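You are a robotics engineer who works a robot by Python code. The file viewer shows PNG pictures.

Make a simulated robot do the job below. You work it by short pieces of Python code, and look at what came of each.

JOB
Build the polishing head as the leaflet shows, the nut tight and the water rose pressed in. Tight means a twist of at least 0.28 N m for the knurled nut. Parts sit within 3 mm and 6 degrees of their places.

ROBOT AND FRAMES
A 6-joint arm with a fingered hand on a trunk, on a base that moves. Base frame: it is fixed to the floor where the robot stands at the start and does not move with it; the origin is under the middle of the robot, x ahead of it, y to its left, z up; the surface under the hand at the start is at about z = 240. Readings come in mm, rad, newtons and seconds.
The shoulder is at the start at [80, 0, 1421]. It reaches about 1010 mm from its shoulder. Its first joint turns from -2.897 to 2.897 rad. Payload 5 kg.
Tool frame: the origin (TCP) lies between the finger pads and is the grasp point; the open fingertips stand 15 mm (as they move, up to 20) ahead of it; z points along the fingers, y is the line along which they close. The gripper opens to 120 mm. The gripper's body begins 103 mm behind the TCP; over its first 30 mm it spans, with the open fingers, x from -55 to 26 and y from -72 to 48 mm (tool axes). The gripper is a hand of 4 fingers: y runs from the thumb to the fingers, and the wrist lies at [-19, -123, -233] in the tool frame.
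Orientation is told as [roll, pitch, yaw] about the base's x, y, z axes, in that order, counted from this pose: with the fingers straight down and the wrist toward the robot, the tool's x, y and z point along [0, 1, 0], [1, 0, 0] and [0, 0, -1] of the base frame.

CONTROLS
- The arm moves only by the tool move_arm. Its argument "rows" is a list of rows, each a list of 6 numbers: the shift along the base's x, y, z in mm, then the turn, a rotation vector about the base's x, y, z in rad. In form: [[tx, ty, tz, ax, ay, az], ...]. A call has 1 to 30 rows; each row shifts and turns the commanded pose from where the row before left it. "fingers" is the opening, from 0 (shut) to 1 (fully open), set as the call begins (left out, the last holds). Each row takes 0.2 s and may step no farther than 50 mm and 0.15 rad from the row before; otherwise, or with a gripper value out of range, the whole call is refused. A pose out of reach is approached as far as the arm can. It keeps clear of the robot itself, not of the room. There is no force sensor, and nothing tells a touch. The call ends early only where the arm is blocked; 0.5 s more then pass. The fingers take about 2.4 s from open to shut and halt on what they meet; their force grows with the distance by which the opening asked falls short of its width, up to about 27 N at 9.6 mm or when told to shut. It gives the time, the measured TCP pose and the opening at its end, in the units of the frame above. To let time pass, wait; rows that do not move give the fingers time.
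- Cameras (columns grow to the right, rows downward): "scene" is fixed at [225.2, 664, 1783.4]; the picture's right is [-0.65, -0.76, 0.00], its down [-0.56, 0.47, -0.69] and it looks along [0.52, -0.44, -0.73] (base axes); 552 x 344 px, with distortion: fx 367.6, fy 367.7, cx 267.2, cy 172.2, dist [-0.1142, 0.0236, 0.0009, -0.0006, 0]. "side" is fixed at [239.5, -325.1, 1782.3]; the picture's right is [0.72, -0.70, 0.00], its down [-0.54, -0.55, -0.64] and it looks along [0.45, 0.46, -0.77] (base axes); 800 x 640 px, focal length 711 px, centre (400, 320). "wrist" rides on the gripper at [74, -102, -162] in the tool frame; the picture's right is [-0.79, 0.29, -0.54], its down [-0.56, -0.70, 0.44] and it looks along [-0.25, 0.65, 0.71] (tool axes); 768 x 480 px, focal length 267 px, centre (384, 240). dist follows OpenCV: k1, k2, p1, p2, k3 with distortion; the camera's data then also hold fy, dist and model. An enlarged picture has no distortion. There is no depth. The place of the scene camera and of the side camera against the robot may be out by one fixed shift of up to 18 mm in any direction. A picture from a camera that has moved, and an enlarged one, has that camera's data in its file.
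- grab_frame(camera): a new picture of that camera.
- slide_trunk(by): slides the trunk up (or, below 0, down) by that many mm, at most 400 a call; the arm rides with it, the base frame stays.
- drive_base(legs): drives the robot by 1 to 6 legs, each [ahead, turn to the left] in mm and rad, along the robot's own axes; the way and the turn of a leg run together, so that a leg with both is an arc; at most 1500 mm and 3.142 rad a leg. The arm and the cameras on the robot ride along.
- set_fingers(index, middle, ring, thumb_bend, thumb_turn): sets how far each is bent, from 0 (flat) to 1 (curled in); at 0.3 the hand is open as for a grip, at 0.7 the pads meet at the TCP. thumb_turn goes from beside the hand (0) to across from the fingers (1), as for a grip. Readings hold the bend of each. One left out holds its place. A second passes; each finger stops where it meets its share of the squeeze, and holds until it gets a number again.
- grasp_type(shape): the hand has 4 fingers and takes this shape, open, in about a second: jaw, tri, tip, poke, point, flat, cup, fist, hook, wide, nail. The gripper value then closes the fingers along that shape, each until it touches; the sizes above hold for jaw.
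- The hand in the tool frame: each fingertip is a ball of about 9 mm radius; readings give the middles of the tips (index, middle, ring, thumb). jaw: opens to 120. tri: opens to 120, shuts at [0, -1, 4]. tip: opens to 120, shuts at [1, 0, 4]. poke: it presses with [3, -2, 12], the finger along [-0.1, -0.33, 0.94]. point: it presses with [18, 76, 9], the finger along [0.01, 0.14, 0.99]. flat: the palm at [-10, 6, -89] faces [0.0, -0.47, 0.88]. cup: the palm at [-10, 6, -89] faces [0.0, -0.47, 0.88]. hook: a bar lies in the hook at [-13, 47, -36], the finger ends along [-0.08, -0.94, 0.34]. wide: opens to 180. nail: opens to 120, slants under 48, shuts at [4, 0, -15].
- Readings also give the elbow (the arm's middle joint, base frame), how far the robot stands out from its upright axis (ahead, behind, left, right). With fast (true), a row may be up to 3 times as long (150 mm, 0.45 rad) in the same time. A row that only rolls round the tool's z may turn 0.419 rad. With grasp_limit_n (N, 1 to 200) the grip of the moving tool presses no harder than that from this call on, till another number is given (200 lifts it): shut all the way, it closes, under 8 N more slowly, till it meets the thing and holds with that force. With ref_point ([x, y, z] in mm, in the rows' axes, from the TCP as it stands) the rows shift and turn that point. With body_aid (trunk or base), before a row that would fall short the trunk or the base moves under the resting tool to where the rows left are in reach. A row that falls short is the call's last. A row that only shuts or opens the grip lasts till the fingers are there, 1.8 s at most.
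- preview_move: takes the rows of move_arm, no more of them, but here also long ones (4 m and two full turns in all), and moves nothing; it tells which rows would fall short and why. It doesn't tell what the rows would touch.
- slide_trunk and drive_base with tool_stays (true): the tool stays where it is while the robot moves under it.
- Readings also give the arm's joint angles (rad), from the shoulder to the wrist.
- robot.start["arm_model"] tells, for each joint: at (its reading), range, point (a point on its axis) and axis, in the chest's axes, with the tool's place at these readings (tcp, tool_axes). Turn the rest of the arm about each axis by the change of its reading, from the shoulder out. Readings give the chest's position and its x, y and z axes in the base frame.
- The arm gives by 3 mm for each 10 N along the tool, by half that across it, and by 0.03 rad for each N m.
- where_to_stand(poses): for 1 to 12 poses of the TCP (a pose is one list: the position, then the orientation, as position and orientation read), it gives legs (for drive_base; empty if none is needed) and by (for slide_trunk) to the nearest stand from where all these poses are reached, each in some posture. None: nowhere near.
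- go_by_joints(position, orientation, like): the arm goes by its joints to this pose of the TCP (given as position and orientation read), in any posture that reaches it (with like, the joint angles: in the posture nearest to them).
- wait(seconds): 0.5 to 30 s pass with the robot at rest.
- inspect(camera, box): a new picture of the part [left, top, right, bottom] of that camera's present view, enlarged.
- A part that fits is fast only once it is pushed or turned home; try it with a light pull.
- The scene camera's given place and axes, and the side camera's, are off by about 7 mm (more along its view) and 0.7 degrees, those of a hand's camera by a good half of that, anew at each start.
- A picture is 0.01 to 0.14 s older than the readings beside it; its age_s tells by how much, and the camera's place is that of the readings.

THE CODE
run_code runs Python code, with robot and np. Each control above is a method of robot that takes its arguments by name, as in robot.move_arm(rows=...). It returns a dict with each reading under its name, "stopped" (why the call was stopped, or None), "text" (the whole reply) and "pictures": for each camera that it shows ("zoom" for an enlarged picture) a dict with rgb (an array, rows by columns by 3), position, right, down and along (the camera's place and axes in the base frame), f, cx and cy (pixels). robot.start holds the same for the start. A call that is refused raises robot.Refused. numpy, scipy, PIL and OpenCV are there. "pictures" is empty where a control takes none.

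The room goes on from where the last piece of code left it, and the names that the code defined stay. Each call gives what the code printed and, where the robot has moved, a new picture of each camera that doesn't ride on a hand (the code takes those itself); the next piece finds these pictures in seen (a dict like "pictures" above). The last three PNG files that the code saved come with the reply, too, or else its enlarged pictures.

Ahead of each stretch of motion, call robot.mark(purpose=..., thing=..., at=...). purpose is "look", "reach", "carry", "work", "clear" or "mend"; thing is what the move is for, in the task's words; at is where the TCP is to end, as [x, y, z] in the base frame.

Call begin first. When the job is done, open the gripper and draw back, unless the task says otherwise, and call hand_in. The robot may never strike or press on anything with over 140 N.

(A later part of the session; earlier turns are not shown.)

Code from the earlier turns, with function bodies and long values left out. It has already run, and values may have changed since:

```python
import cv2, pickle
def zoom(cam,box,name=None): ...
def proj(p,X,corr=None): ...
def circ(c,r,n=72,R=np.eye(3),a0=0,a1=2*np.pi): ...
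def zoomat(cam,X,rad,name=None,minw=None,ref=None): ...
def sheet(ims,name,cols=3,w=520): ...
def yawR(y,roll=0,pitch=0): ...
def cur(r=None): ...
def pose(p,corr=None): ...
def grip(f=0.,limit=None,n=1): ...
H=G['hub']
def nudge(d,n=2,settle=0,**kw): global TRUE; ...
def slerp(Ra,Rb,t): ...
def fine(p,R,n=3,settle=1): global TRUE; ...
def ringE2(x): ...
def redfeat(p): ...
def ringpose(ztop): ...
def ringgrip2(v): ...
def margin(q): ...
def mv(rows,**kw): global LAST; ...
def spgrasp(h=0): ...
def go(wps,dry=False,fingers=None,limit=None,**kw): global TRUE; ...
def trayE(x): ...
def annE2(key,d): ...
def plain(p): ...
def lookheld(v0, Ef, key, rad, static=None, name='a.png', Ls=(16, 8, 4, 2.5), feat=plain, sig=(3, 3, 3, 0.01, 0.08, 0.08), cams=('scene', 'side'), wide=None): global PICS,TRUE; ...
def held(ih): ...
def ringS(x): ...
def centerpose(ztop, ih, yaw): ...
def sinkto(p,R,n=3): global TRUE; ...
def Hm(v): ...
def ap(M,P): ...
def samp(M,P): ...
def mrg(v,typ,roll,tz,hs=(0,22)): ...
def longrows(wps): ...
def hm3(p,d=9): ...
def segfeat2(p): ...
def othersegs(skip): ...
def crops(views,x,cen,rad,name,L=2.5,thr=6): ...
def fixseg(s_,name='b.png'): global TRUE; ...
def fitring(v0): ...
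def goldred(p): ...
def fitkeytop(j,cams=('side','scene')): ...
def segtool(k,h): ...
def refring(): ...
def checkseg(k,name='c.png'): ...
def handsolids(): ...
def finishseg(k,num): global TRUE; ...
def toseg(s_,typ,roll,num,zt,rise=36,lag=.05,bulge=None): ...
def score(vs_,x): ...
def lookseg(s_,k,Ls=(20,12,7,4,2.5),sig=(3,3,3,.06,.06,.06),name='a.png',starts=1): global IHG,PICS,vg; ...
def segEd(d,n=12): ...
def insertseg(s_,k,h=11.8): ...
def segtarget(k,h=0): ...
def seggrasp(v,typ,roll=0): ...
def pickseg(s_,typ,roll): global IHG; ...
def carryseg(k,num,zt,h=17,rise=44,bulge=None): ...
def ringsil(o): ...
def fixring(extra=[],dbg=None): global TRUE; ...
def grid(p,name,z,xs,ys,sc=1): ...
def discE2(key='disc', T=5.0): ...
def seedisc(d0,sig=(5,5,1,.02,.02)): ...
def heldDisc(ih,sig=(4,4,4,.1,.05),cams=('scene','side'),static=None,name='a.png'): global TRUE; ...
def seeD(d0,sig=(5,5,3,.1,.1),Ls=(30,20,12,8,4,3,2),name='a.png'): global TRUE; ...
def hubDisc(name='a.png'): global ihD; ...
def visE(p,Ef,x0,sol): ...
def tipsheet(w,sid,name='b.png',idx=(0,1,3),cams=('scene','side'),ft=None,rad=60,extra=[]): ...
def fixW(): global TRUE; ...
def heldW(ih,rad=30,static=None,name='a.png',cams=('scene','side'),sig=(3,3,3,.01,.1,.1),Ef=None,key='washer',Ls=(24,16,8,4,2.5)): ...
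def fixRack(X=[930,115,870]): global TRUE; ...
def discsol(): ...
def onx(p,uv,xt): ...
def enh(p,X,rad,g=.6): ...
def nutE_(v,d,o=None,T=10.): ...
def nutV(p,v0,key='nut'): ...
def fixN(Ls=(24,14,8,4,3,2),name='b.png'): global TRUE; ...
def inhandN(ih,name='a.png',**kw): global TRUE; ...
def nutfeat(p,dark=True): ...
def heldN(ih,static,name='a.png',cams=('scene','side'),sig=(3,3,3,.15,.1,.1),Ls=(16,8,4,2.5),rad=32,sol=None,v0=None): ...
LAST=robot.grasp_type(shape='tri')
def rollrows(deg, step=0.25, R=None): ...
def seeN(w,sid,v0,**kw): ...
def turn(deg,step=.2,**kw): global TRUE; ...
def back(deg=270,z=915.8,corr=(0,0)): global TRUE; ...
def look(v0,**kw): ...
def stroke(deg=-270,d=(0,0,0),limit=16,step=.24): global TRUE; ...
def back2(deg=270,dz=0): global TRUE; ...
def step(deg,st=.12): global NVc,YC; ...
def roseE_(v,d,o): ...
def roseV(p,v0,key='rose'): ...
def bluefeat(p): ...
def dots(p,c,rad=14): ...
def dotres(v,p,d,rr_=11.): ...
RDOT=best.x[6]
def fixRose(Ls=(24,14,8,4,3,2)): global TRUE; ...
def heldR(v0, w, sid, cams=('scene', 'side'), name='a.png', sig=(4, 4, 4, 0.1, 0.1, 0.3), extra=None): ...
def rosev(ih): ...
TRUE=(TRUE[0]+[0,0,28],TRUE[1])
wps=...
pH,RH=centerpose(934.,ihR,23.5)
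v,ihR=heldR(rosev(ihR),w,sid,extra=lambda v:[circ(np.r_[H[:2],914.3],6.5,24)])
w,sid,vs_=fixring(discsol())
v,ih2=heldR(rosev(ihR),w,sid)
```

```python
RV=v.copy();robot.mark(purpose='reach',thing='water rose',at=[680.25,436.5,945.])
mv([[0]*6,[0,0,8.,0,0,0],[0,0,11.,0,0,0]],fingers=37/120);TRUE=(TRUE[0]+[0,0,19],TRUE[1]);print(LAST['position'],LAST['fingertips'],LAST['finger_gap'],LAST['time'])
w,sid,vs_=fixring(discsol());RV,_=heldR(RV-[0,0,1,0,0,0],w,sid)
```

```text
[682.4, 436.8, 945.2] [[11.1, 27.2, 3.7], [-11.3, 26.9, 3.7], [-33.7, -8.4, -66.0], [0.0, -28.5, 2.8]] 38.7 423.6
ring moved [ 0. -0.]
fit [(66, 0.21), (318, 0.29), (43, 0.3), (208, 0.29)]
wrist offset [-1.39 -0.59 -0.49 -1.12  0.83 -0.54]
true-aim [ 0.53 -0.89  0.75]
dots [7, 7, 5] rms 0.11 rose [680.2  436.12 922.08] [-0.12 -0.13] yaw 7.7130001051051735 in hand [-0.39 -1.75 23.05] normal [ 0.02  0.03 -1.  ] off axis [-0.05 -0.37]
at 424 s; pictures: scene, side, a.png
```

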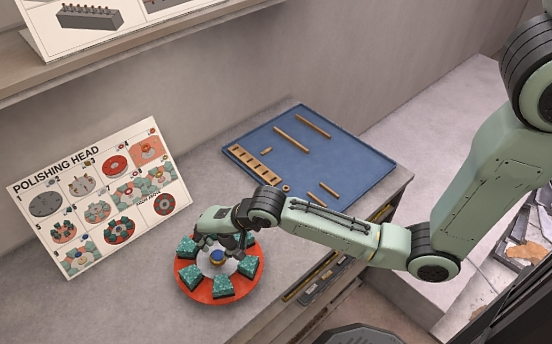

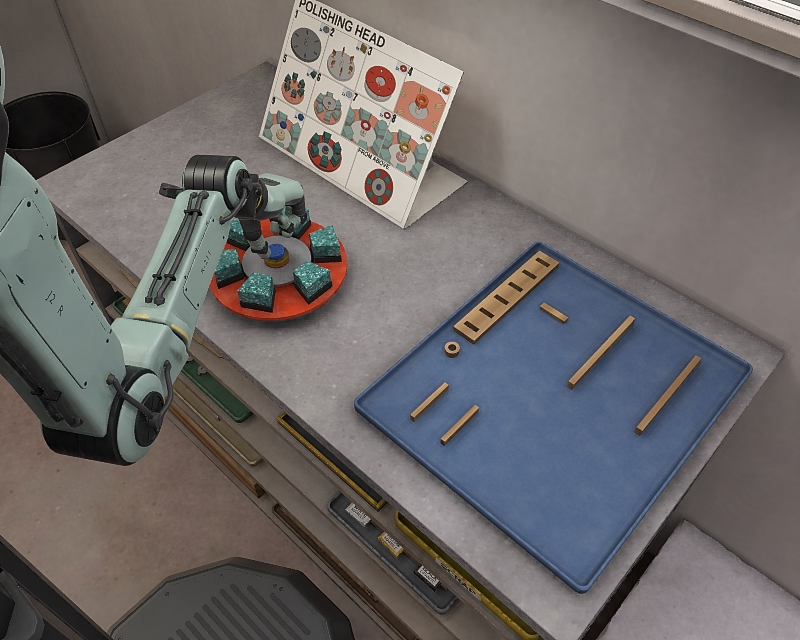

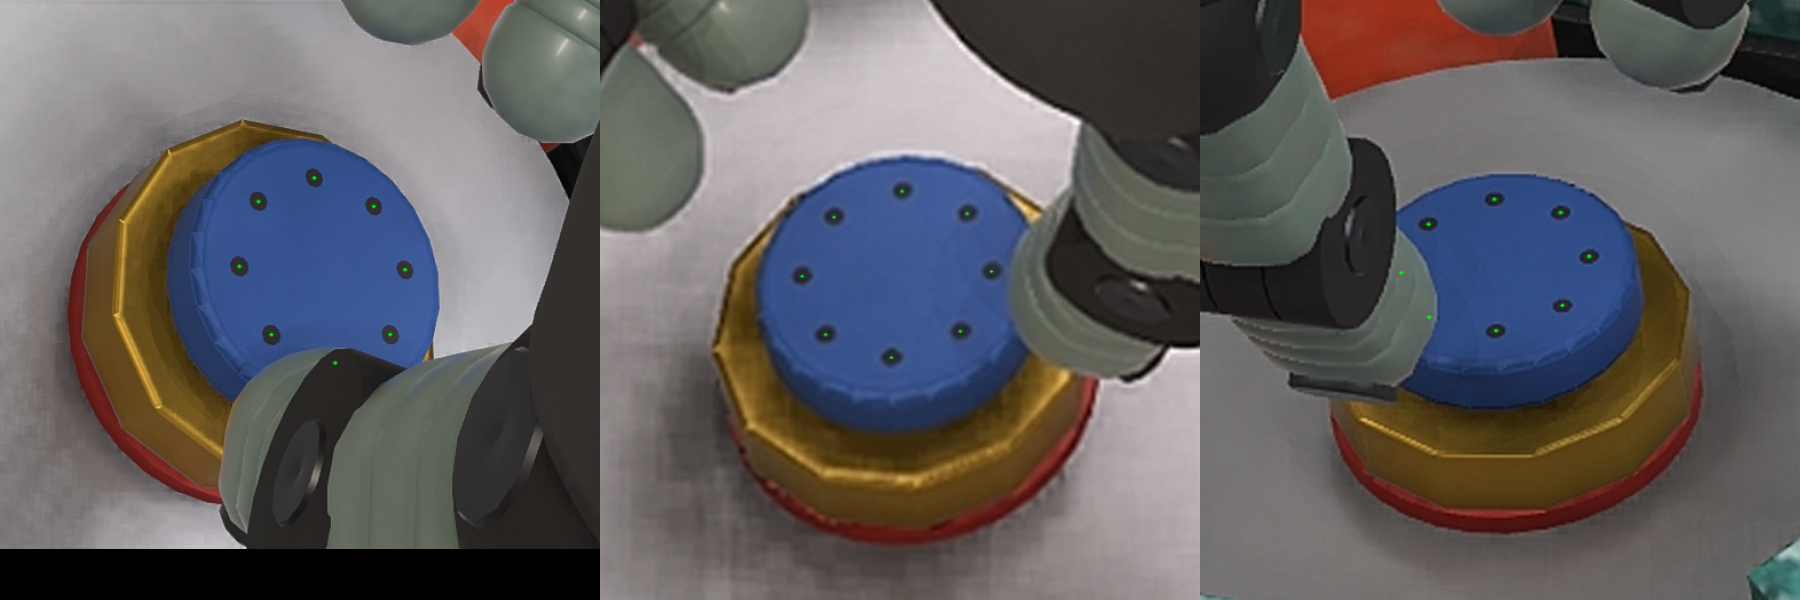

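```python
RV0=RV.copy();Z0=[zoomat(c_,RV[:3],25) for c_ in ('scene','side')]
Rp=TRUE[1];pc=np.r_[H[:2],RV[2]]-Rp@np.array([0,2.,15.]);d=pc-TRUE[0];print(d)
robot.mark(purpose='work',thing='water rose',at=[float(a) for a in pc])
rows=[[0]*6,[d[0],d[1],d[2]*.5,0,0,0],[0,0,d[2]*.5,0,0,0]]+[[0,0,-3.,0,0,0]]*4+[[0]*6]*2
mv([[float(a) for a in r_] for r_ in rows],fingers=0.,grasp_limit_n=10);CMD=pc-[0,0,12];TRUE=(pc,Rp);print(LAST['position'],LAST['fingertips'],LAST['finger_gap'],LAST['time'],LAST['stopped'])
TRUE=cur();w,sid,vs_=fixring(discsol());print('tool',TRUE[0],'give',TRUE[0]-CMD,'force est',(TRUE[0]-CMD)[2]/.3)
RV,_=heldR(RV0,w,sid)
```

```text
[-3.04 -1.24 -8.18]
[678.8, 436.1, 935.8] [[11.2, 5.5, 4.7], [-11.9, 4.2, 4.5], [-33.3, -5.3, -76.9], [-0.4, -4.3, 2.3]] 0.0 427.1 None
ring moved [-0.  0.]
fit [(66, 0.2), (320, 0.32), (44, 0.3), (216, 0.31)]
wrist offset [-1.71  0.17 -0.81 -2.96  2.16  1.42]
true-aim [-1.06 -0.4  -0.51]
tool [677.74 435.7  935.29] give [-0.33  0.46 10.28] force est 34.282610872015766
dots [0, 0, 0] rms 0.0 rose [680.2  436.12 922.08] [-0.12 -0.13] yaw 7.7130001051051735 in hand [-0.91  1.91 13.27] normal [ 0.03  0.04 -1.  ] off axis [-0.05 -0.37]
at 427 s; pictures: scene, side, a.png
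```

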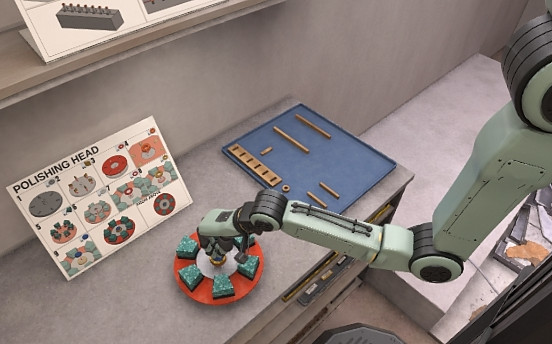

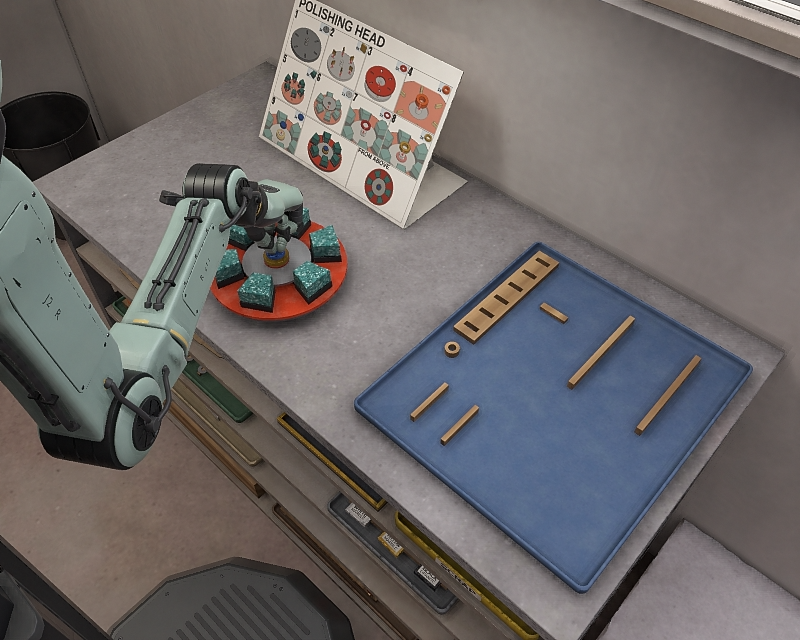

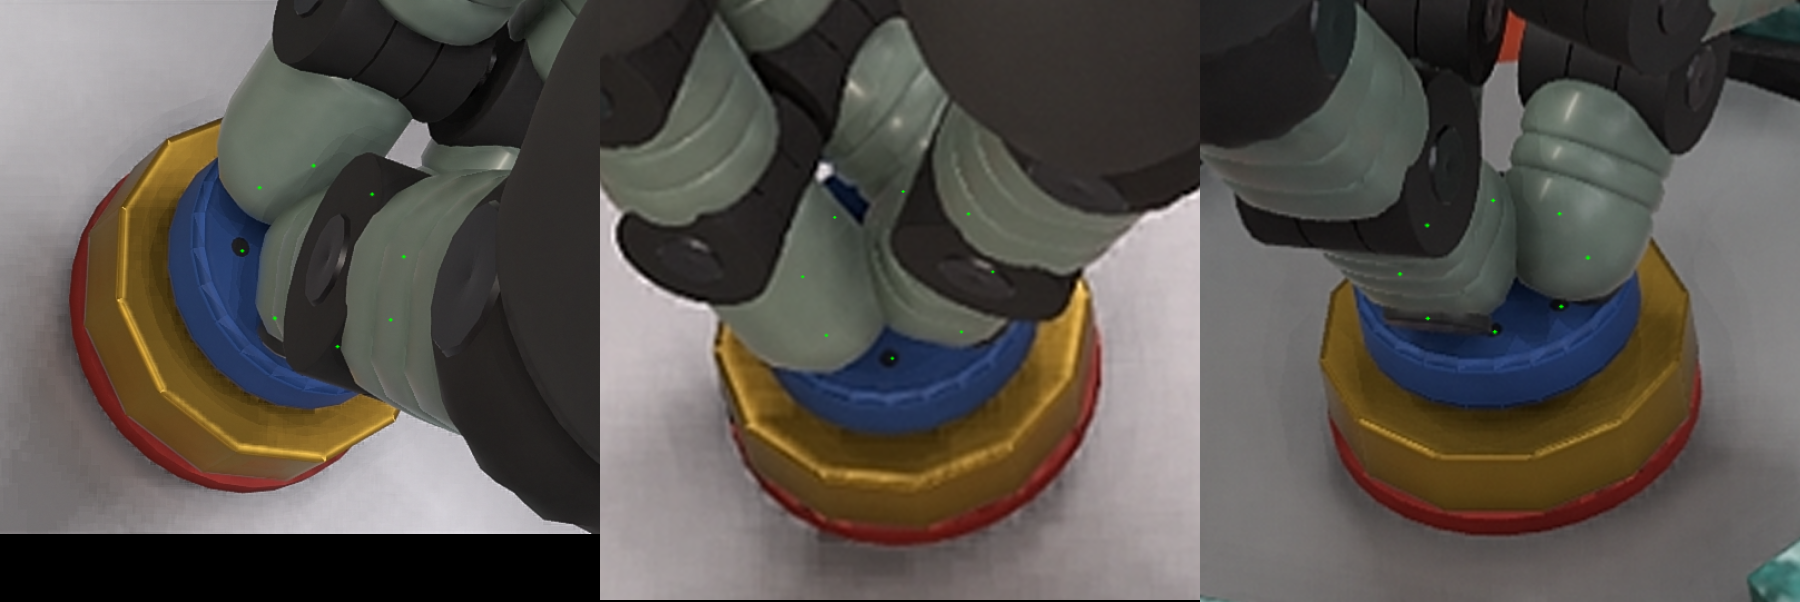

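```python
Z1=[zoomat(c_,RV0[:3],25) for c_ in ('scene','side')]
def dotc(p,X):
    u=proj(p,X)[0];s_=p['f']/np.linalg.norm(pose(p)[1]-X);k=int(s_*1.9)+1;x_,y_=int(u[0]),int(u[1]);a=p['rgb'][y_-k:y_+k+1,x_-k:x_+k+1].astype(float)
    q=(a[...,2]-a[...,0])/(a[...,2]+a[...,0]+5);wt=np.maximum(.6*np.median(q)-q,0);yy_,xx_=np.mgrid[-k:k+1,-k:k+1];return np.array([x_+.5+(wt*xx_).sum()/wt.sum(),y_+.5+(wt*yy_).sum()/wt.sum()])
a=RV0[5]+np.arange(8)*np.pi/4;P8=RV0[:3]+np.c_[np.cos(a),np.sin(a),0*a]*RDOT;ang=np.degrees(a)%360;print(ang)
A=[];b=[];ims=[]
for p0,p1,sel in [(Z0[0],Z1[0],[142.7]),(Z0[1],Z1[1],[232.7,277.7])]:
    for s_ in sel:
        X=P8[np.abs(ang-s_).argmin()];du=dotc(p1,X)-dotc(p0,X);J=np.array([proj(p0,X+e)[0]-proj(p0,X)[0] for e in np.eye(3)]).T;A.append(J);b.append(du);print(s_,du,np.linalg.norm(J,axis=1))
    u=proj(p0,RV0[:3]-[0,0,6])[0];s_=p0['f']/np.linalg.norm(pose(p0)[1]-RV0[:3])*26;sl=np.s_[int(u[1]-s_*.5):int(u[1]+s_),int(u[0]-s_):int(u[0]+s_)]
    g0,g1=p0['rgb'][sl][...,2],p1['rgb'][sl][...,2];ims+= [cv2.resize(i,None,fx=4,fy=4,interpolation=cv2.INTER_CUBIC) for i in (p0['rgb'][sl],p1['rgb'][sl],np.dstack([g0,g1,g1]))]
print('shift',np.linalg.lstsq(np.vstack(A),np.concatenate(b),rcond=None)[0]);sheet(ims,'a.png',cols=3,w=600)
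```

```text
[322.71   7.71  52.71  97.71 142.71 187.71 232.71 277.71]
142.7 [-2.23 -1.71] [2.3  2.34]
232.7 [-3.77 -3.62] [3.61 3.57]
277.7 [ 0.59 -4.78] [3.6  3.56]
shift [0.19 0.62 1.2 ]
at 427 s; pictures: a.png
```

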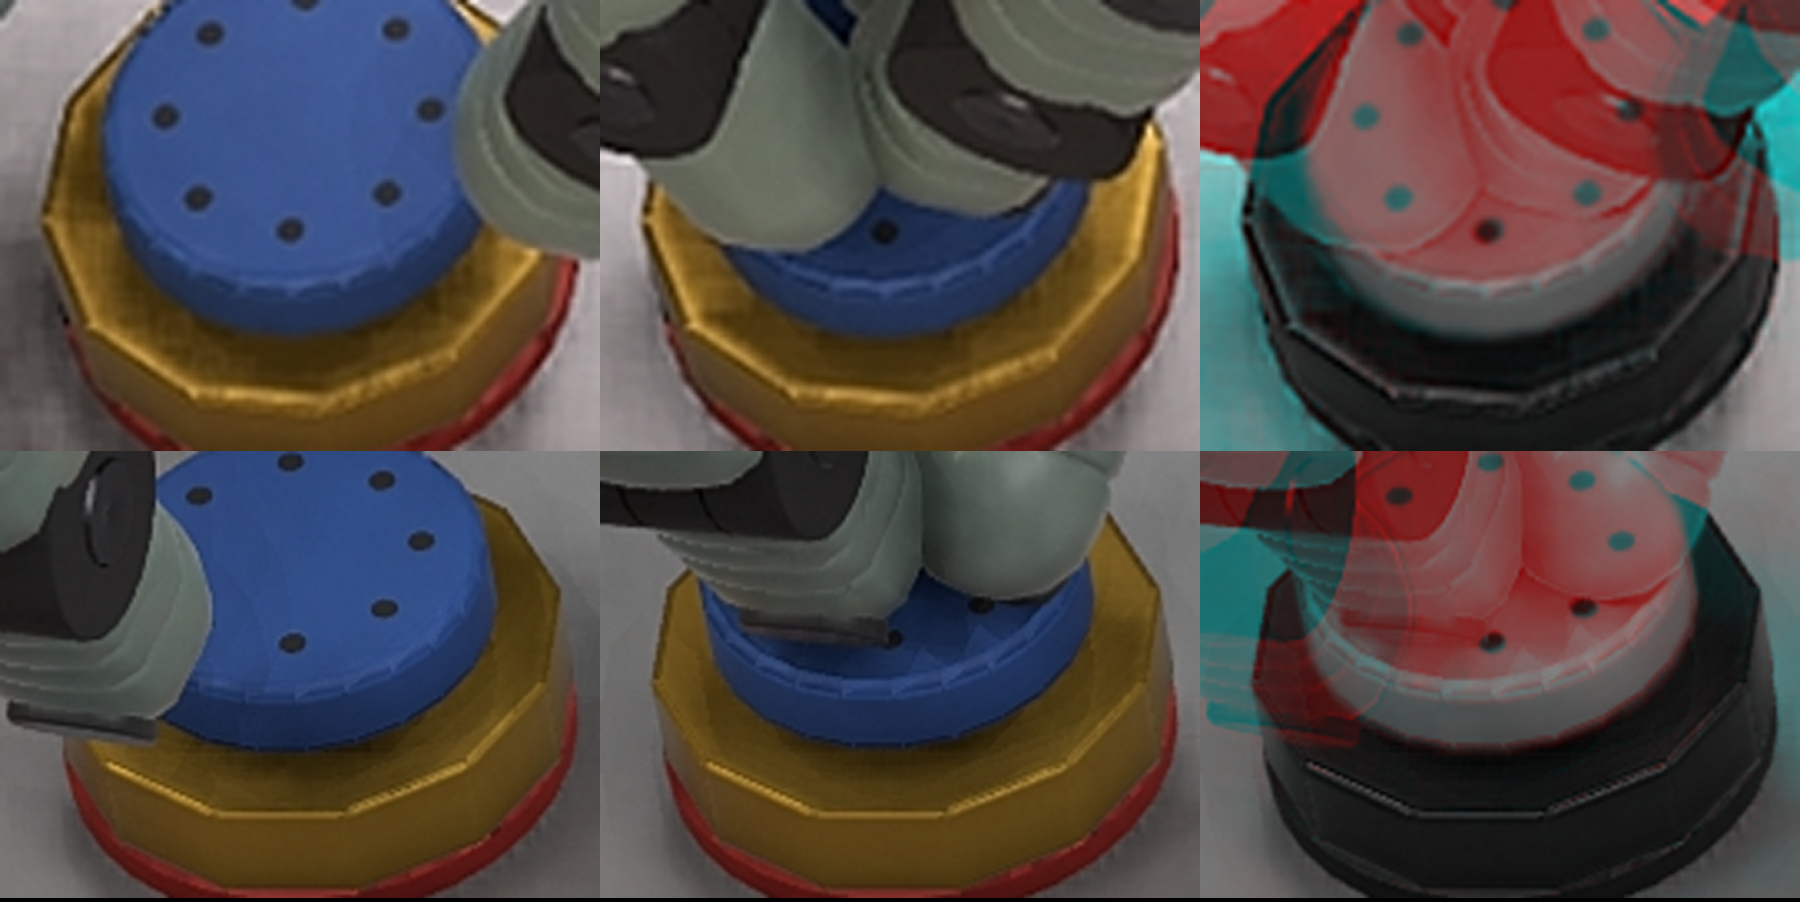

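```python
robot.mark(purpose='clear',thing='water rose',at=[680.25,436.5,944.])
mv([[0,0,6.,0,0,0],[0,0,7.,0,0,0],[0,0,4.,0,0,0]]);mv([[1.5,.5,1.,0,0,0],[0]*6],fingers=38/120);TRUE=(CMD+[1.5,.5,18],Rp);print(LAST['position'],LAST['fingertips'],LAST['finger_gap'],LAST['time'])
w,sid,vs_=fixring(discsol());RV,_=heldR(RV0,w,sid);print('shift',RV[:3]-RV0[:3],np.degrees(RV[3:]-RV0[3:]))
```

```text
[680.2, 435.4, 942.2] [[11.2, 26.3, 5.4], [-12.5, 27.3, 5.3], [-32.6, -8.2, -66.2], [-0.1, -28.3, 3.4]] 31.9 429.0
Traceback (most recent call last):
  File "code88", line 8, in fixring
    refring();w=wframe();sid=newsid();CORR[sid]=np.array([-1.,0,-.5,0,0,0]);hs_=handsolids()+extra;sol=othersegs(None)+hs_;vs_=[]
    ~~~~~~~^^
  File "code79", line 7, in refring
    sol=othersegs(None)+handsolids();vs_=[]
                        ~~~~~~~~~~^^
  File "code83", line 3, in handsolids
    out=_hs();st=stand();_,_,pts_,_=fk(np.array(LAST['joint angles']),True);W_=pts_@Rz(st[2]).T+[st[0],st[1],st[3]]
                                    ~~^^^^^^^^^^^^^^^^^^^^^^^^^^^^^^^^^^^^^
  File "code12", line 14, in fk
    pts.append(R@PT[i]+t);axs.append(R@AX[i])
                 ~~^^^
IndexError: arrays used as indices must be of integer (or boolean) type
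at 429 s; pictures: scene, side
```

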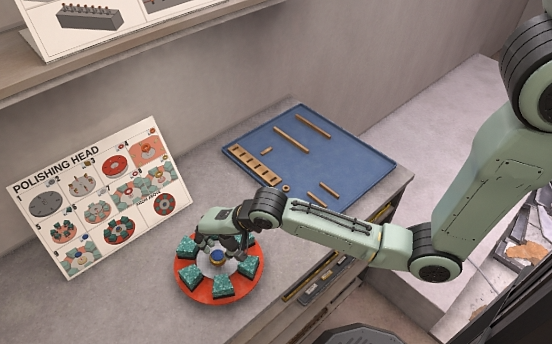

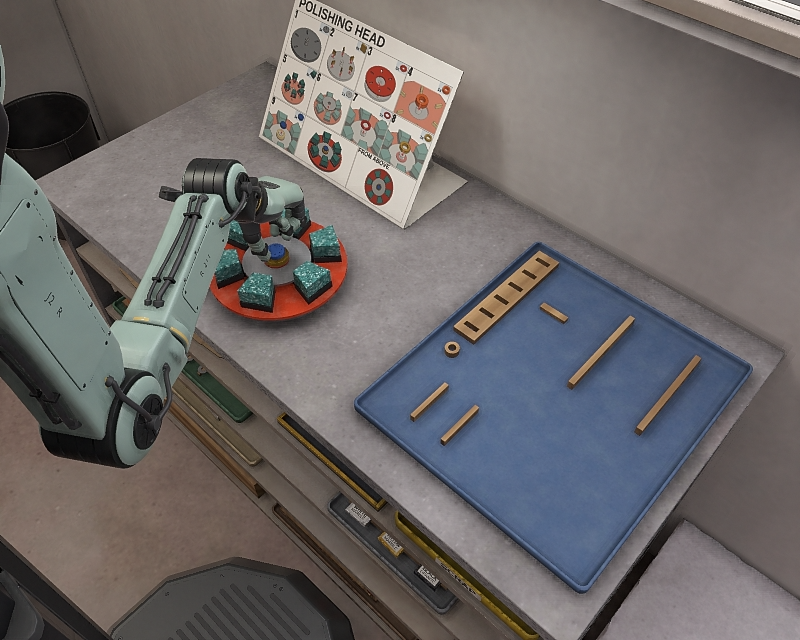

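```python
J=[0,1,3,4,5,6]
w,sid,vs_=fixring(discsol());RV,_=heldR(RV0,w,sid);print('shift',RV[:3]-RV0[:3],np.degrees(RV[3:]-RV0[3:]),TRUE[0])
```

```text
ring moved [ 0. -0.]
fit [(66, 0.22), (322, 0.3), (44, 0.28), (215, 0.3)]
wrist offset [-1.85 -0.71  0.4  -1.92  0.48 -0.69]
true-aim [-1.12 -0.98 -1.27]
dots [7, 8, 6] rms 0.21 rose [680.33 436.57 922.17] [ 0.   -0.07] yaw 7.720563098223636 in hand [ 0.53  1.81 19.64] normal [ 0.02  0.03 -1.  ] off axis [0.08 0.07]
shift [0.13 0.44 0.09] [0.12 0.05 0.01] [678.45 434.76 941.73]
at 429 s; pictures: a.png
```

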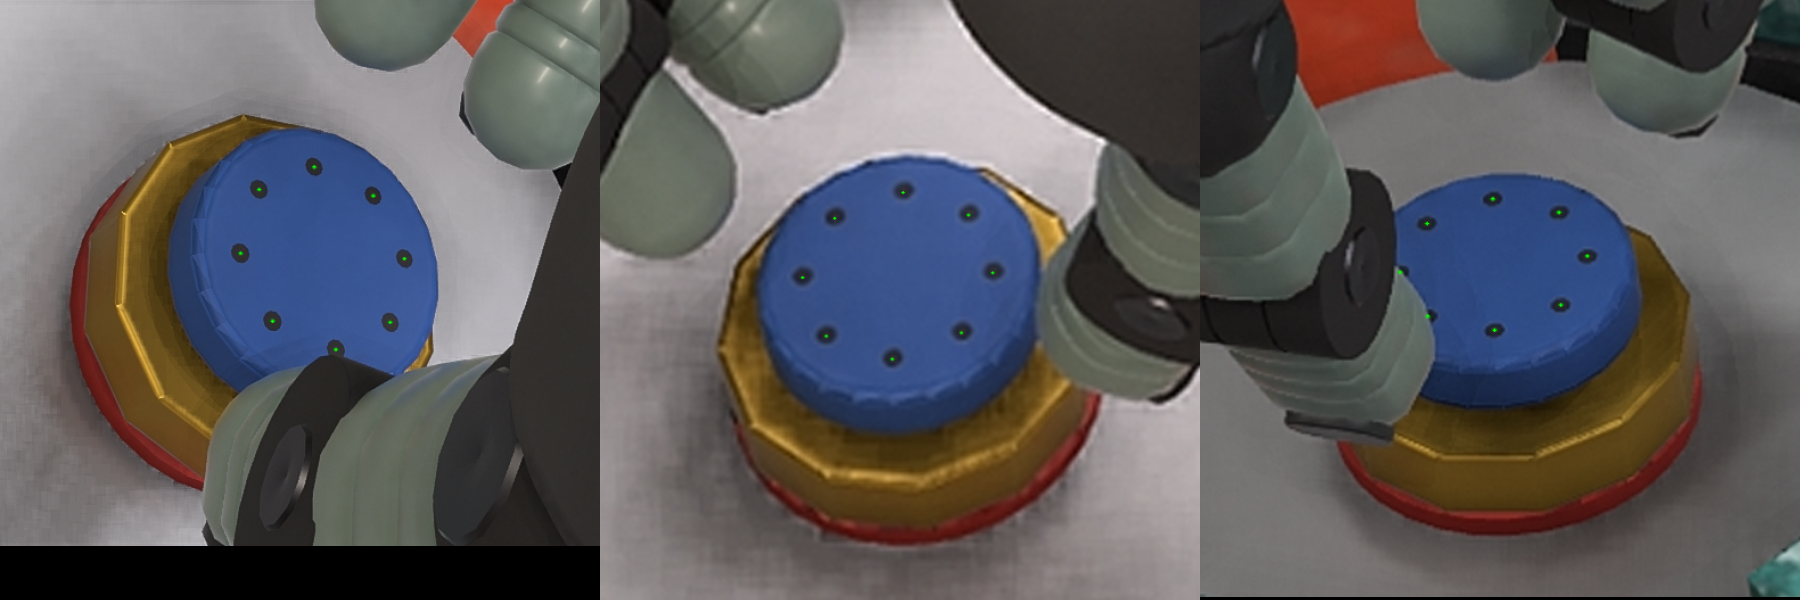

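```python
RV1=RV.copy();pt=np.r_[H[:2],925.3]-np.r_[(TRUE[1]@np.array([-.3,-.8,0]))[:2],0]
robot.mark(purpose='work',thing='water rose',at=[float(a) for a in pt])
d=pt-TRUE[0];print(d)
mv([[float(a) for a in r_] for r_ in [np.r_[d[:2],d[2]*.2,0,0,0]]+[np.r_[0,0,d[2]*k,0,0,0] for k in (.35,.3,.15)]]);TRUE=(pt,TRUE[1])
grip(0,4,2)
w,sid,vs_=fixring(discsol());RVa,iha=heldR(RV1,w,sid,name='b.png');Ta=TRUE[0].copy()
```

```text
[  2.42   2.33 -16.43]
grip t 431.7 gap 24.7 [[11.2, 19.6, 5.6], [-11.3, 18.6, 5.1], [-33.2, -7.6, -70.0], [0.5, -25.0, 3.2]] [682.2, 437.7, 926.0]
ring moved [-0.  0.]
fit [(63, 0.26), (317, 0.29), (43, 0.3), (206, 0.32)]
wrist offset [-1.01 -1.15  0.1  -0.39  1.05  0.29]
true-aim [0.94 0.32 0.44]
dots [6, 8, 6] rms 0.19 rose [680.32 436.55 922.21] [-0.03  0.1 ] yaw 7.712359290763352 in hand [-0.26 -1.82  3.46] normal [ 0.02  0.04 -1.  ] off axis [0.07 0.05]
at 432 s; pictures: scene, side, b.png
```

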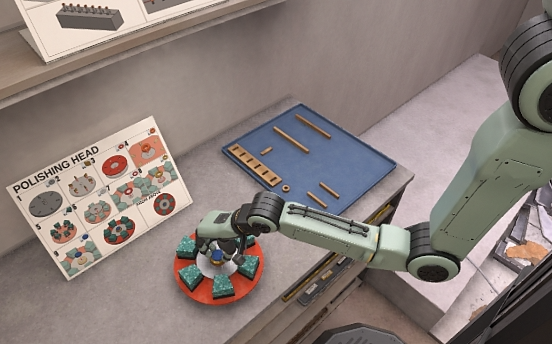

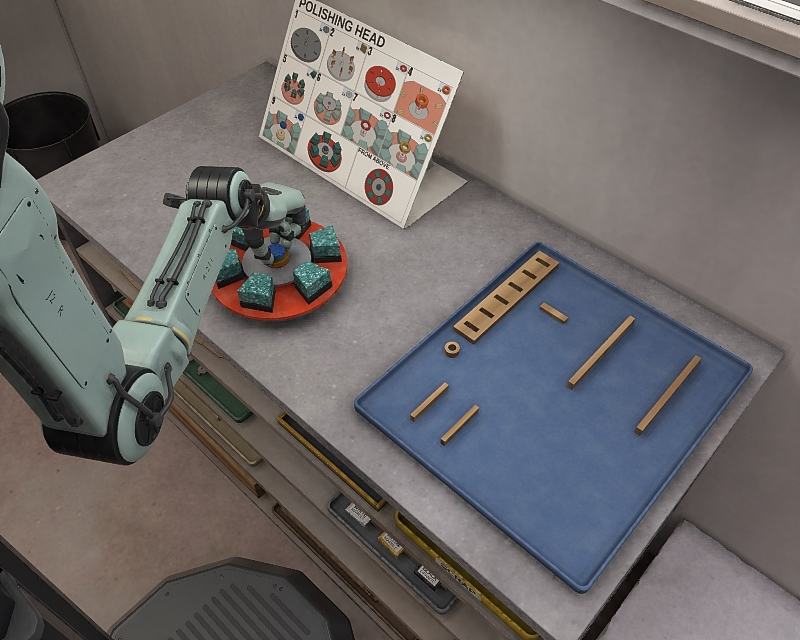

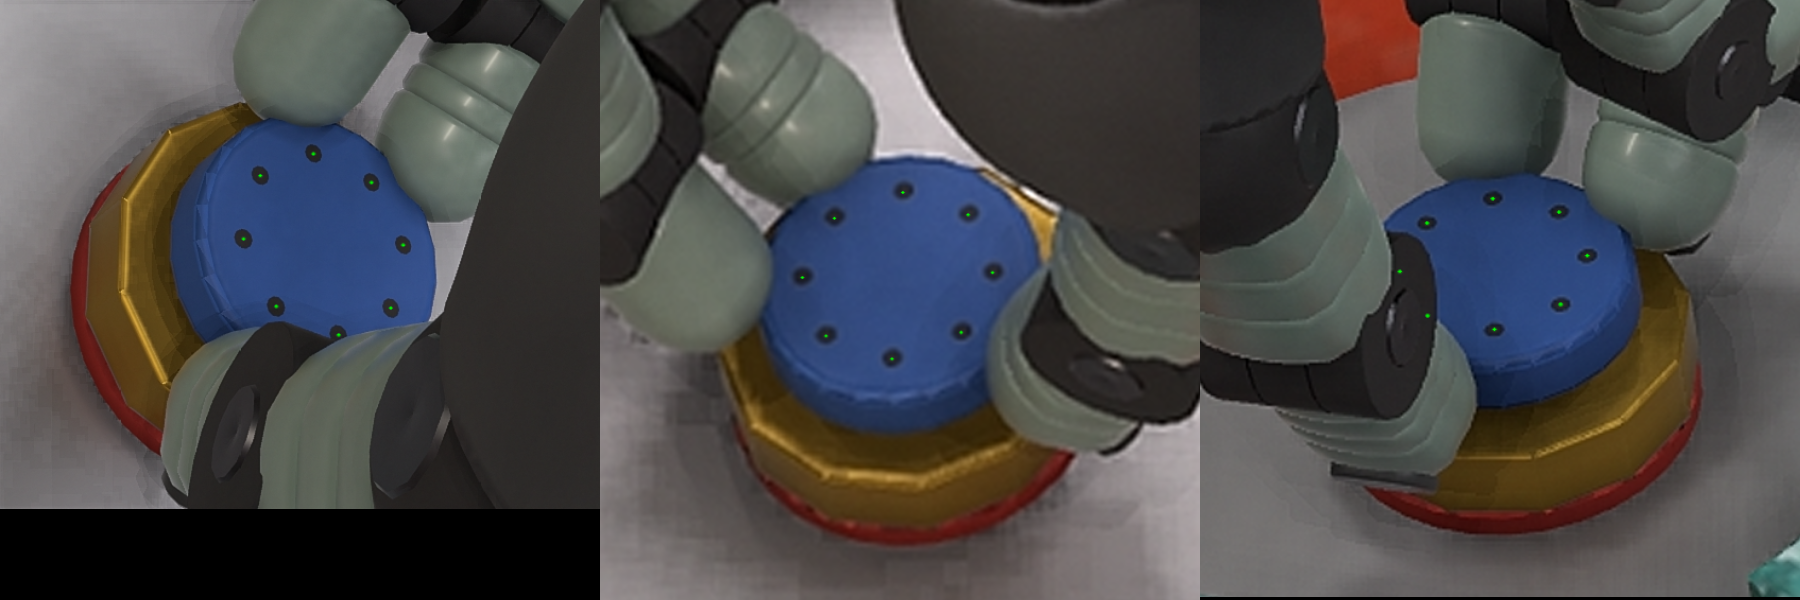

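```python
print(LAST['position'], LAST['orientation'], LAST.get('opening'))
robot.mark(purpose='work', thing='water rose', at=[681.8,437.4,928.7])
r=nudge(np.array([0,0,3.]),2)
print(LAST['position'], LAST.get('opening'))
w,sid,vs_=fixring(discsol())
print(RVa)
print(heldR(RVa,w,sid))
```

```text
[682.2, 437.7, 926.0] [0.019, -0.033, 0.411] None
t 432.8 read [682.2, 436.4, 929.4] aim [681.81 437.41 928.74] [11.2, 19.6, 5.6] [-0.2, -24.7, 3.9]
[682.2, 436.4, 929.4] None
ring moved [-0.  0.]
fit [(63, 0.19), (317, 0.3), (42, 0.33), (207, 0.33)]
wrist offset [-1.52 -0.92 -0.69  0.24  1.34 -0.69]
true-aim [-0.01 -0.2  -0.36]
[680.32 436.55 922.21  -0.     0.    -0.65]
dots [5, 6, 5] rms 0.18 rose [680.32 436.56 922.21] [-0.01 -0.11] yaw 7.701059717530427 in hand [-0.12 -1.81  6.11] normal [ 0.02  0.03 -1.  ] off axis [0.07 0.06]
(array([680.32, 436.56, 922.21,  -0.  ,  -0.  ,  -0.65]), (array([-0.12, -1.81,  6.11]), array([[-0.87,  0.49,  0.02],
       [ 0.49,  0.87,  0.03],
       [-0.  ,  0.04, -1.  ]])))
at 433 s; pictures: scene, side, a.png
```

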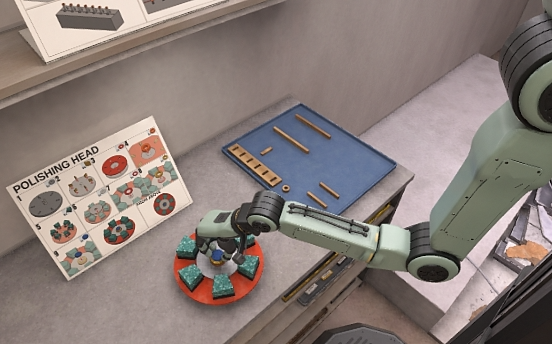

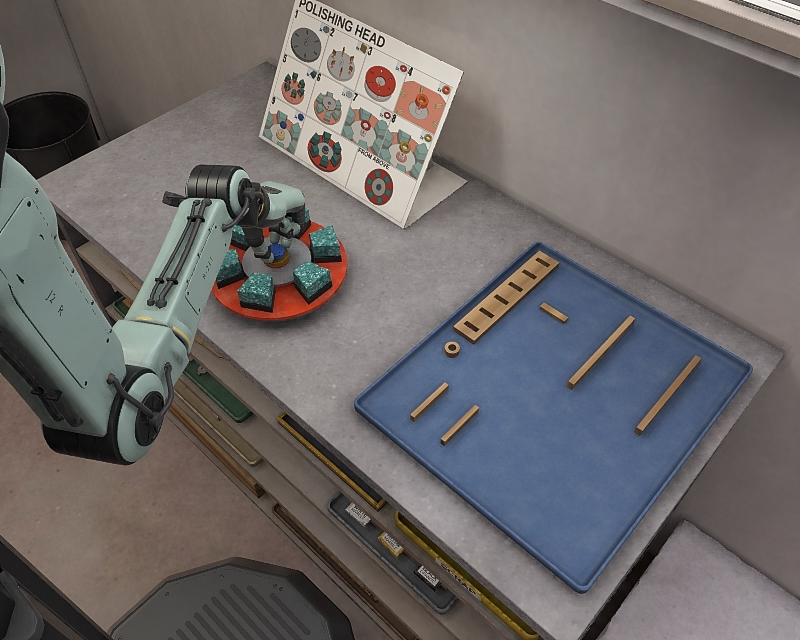

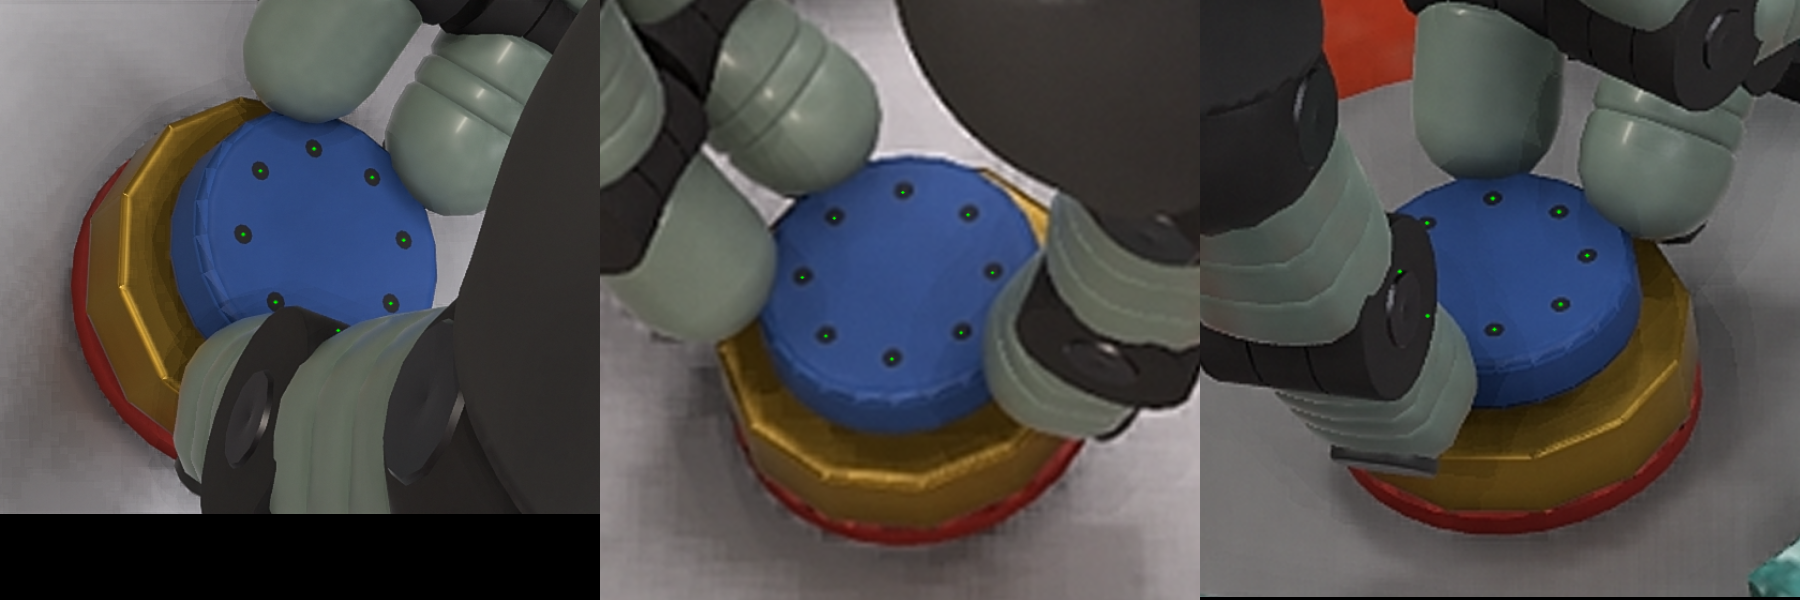

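```python
import inspect as _I
R_=TRUE[1]
go([(np.array([681.8,437.2,985.]),R_),(np.array([560.,330.,1060.]),R_)],dry=True)
go([(np.array([681.8,437.2,985.]),R_),(np.array([600.,300.,1060.]),R_)],dry=True)
```

```text
rows 8 margin -0.13 elbow z 1147 [-0.45 -0.39  0.    2.45 -0.05 -1.38  0.1 ] would fall short: row 6, 7, 8 (row 6: the arm would meet the robot's body; short by 21.0 mm and 0.0 rad; no clear posture reaches the last pose from here; it does with the base -100.0 mm ahead and 0.0 to the left; it does with the tool turned by [-0.105, 0.244, 0.0] rad about the base axes; with body_aid the robot looks for a place from which the rows are in reach)
fingertips at the last pose, as now bent (base frame): [[575.0, 348.0, 1057.0], [583.0, 328.0, 1057.0], [567.0, 295.0, 1133.0], [539.0, 321.0, 1056.0]]
rows 8 margin -0.08 elbow z 1147 [-0.25 -0.32  0.    2.4   0.08 -1.4  -0.09] would fall short: row 7, 8 (row 7: the arm would meet the robot's body; short by 15.0 mm and 0.0 rad; the last pose is in reach with the trunk moved by -50.0 mm; with body_aid the robot looks for a place from which the rows are in reach)
fingertips at the last pose, as now bent (base frame): [[614.0, 318.0, 1057.0], [623.0, 298.0, 1057.0], [607.0, 265.0, 1133.0], [578.0, 291.0, 1056.0]]
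at 433 s; pictures: scene, side
```

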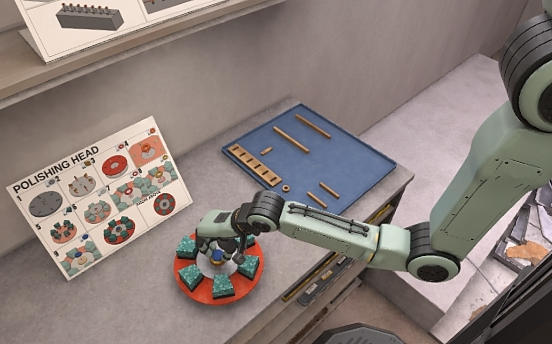

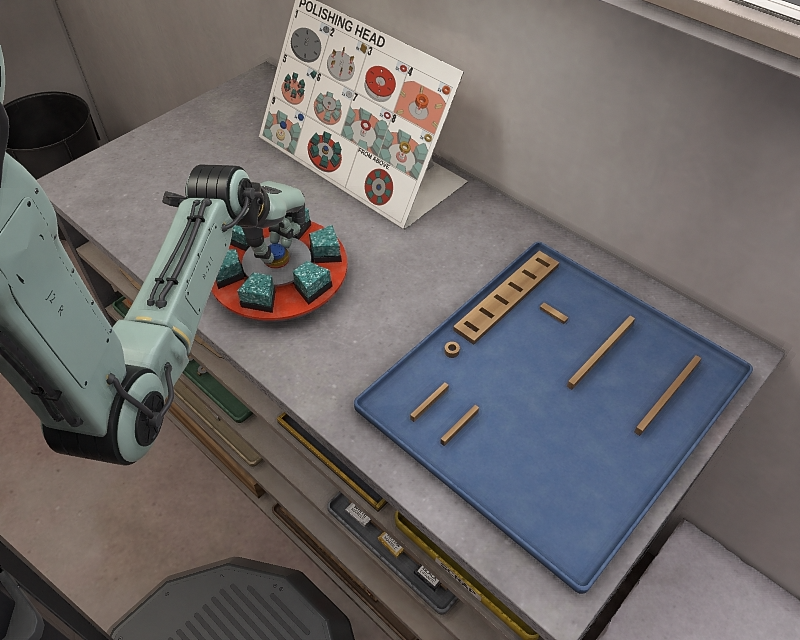

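```python
for P,yw in (((700.,230.,1030.),8),((690.,250.,1030.),10),((670.,240.,1010.),10)):
    go([(np.array([681.8,437.2,1000.]),R_),(np.array(P),yawR(np.radians(yw)))],dry=True)
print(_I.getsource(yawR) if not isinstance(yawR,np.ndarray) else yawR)
```

```text
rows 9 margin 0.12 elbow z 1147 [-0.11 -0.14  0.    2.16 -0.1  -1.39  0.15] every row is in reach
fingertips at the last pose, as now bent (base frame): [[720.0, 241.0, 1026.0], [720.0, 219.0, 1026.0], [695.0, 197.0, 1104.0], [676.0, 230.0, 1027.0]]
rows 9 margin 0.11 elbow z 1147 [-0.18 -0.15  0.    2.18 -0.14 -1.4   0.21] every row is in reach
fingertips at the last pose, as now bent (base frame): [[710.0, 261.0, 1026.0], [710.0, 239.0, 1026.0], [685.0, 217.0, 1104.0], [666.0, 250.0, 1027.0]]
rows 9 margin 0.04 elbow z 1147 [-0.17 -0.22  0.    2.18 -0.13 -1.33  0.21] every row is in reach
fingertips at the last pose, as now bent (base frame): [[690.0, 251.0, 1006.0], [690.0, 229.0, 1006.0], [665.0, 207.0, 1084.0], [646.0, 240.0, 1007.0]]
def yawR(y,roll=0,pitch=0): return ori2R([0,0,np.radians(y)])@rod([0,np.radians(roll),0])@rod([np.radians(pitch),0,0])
at 433 s; pictures: scene, side
```

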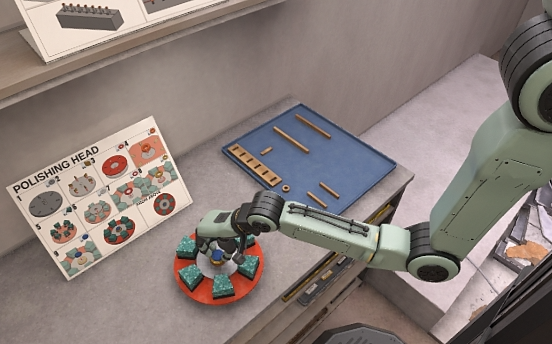

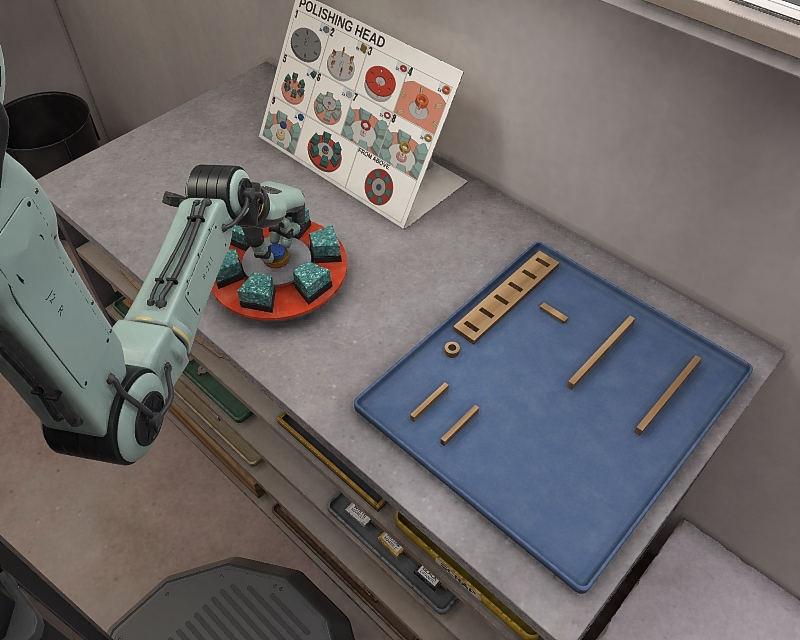

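```python
robot.mark(purpose='clear', thing='water rose', at=[700,230,1030])
grip(40/120.,limit=200,n=1)
go([(np.array([681.8,437.2,1000.]),R_),(np.array([700.,230.,1030.]),yawR(0))],fingers=1.0)
z1=zoomat('side',np.array([*H,900.]),135,'f1.png')
z2=zoomat('scene',np.array([*H,900.]),135,'f2.png')
z3=zoomat('side',np.array([*H,910.]),40,'f3.png')
```

```text
grip t 434.4 gap 38.8 [[10.6, 28.9, 4.4], [-10.5, 29.7, 5.3], [-32.7, -8.0, -65.8], [-0.2, -30.1, 4.3]] [682.1, 436.4, 929.7]
n 9 m 0.12 t 436.6 at [ 702.1  231.7 1034. ] read-aim [2.1 1.7 4. ] [2. 0. 0.] gap 114.1
at 438 s; pictures: scene, side, f1.png, f2.png, f3.png
```

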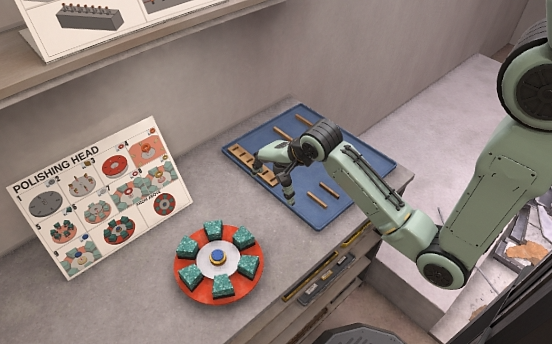

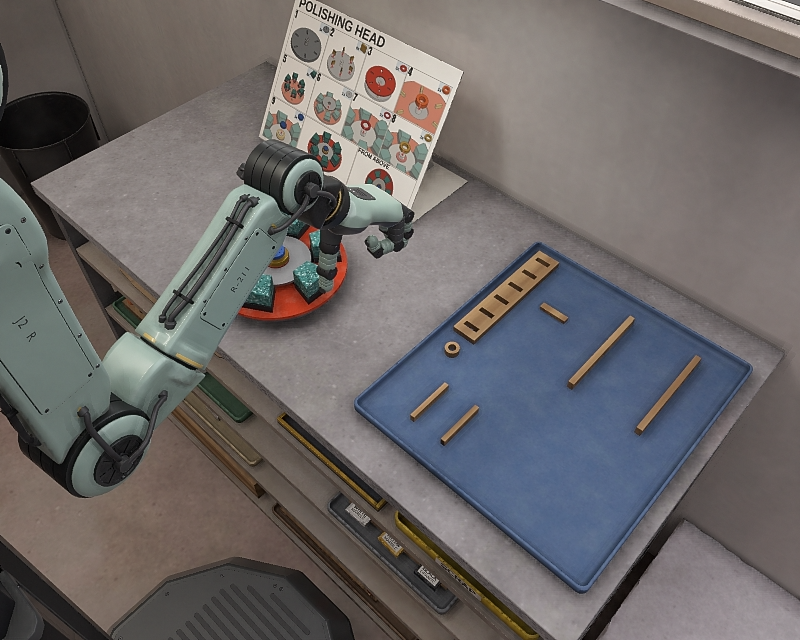

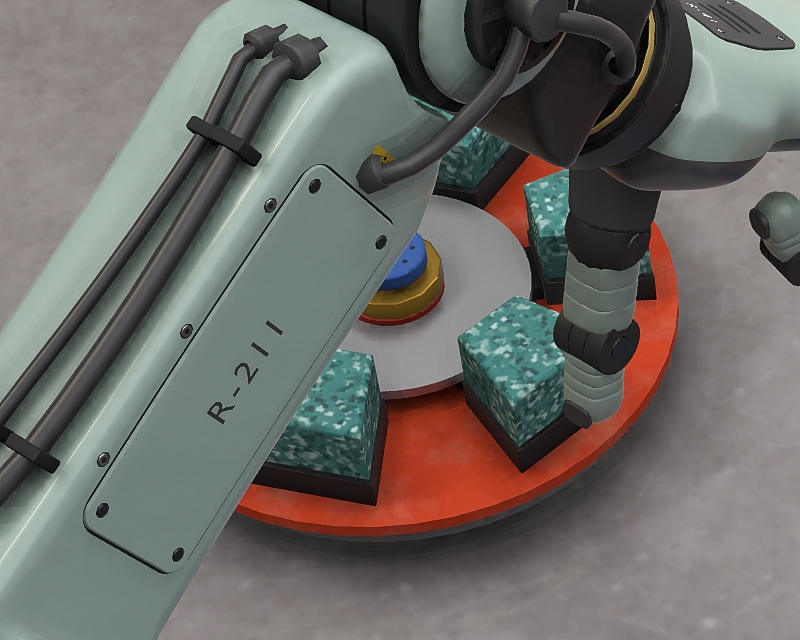

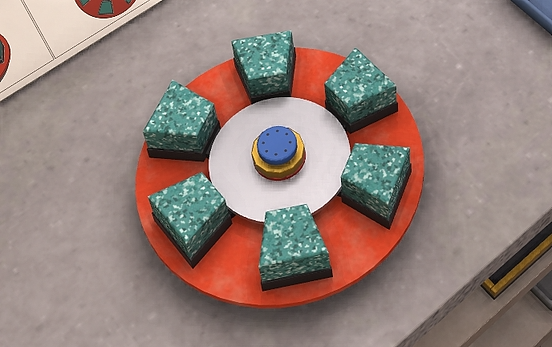

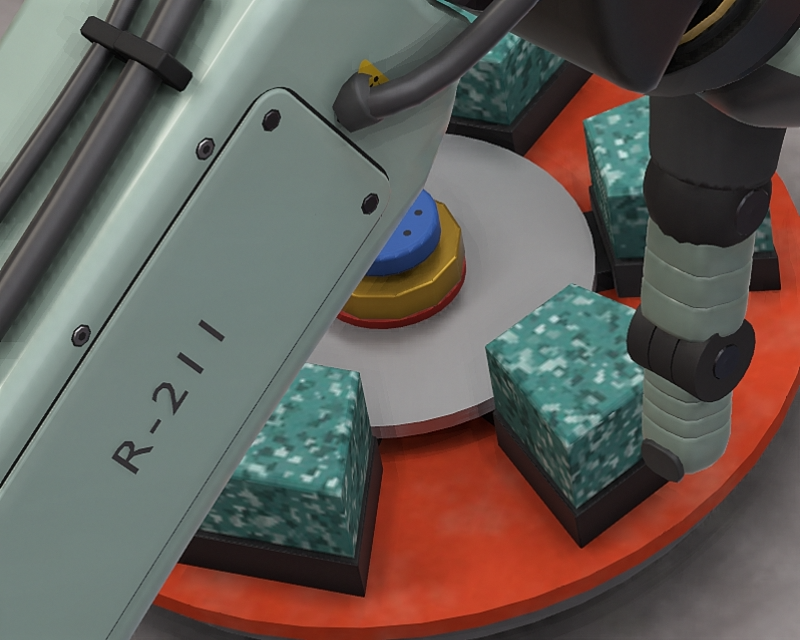

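```python
za=zoom('scene',[0,110,224,290],'g1.png')
zb=zoomat('wrist',np.array([*H,900.]),125,'g2.png')
zc=zoomat('scene',np.array([*H,910.]),35,'g3.png')
print(LAST['text'])
```

```text
time: 436.6
position: [702.1, 231.7, 1034.0]
orientation: [0.002, 0.0, 0.0]
finger_gap: 114.1
shape: tri
bend: [0.3, 0.3, 0.95, 0.34, 0.97]
fingertips: [[11.4, 67.9, 4.0], [-10.4, 69.2, 4.7], [-32.7, -8.0, -65.8], [-0.4, -70.2, 1.7]]
joint angles: [-0.119, -0.126, 0.0, 2.159, -0.105, -1.396, 0.157]
elbow: [264.7, 156.6, 1151.4]
joints allow a turn about the tool's z of: [1.222, -1.571]
trunk travel left (down, up): [-838.0, 2.0]
robot x, y, heading: [197.0, 156.7, 0.056]
stands out: [601.0, 296.0, 338.0, 338.0]
chest position: [195.9, 154.1, 1556.2]
chest axes: [[0.9985, 0.0545, -0.0001], [-0.0545, 0.9985, 0.0], [0.0001, 0.0, 1.0]]
at 441 s; pictures: g1.png, g2.png, g3.png
```

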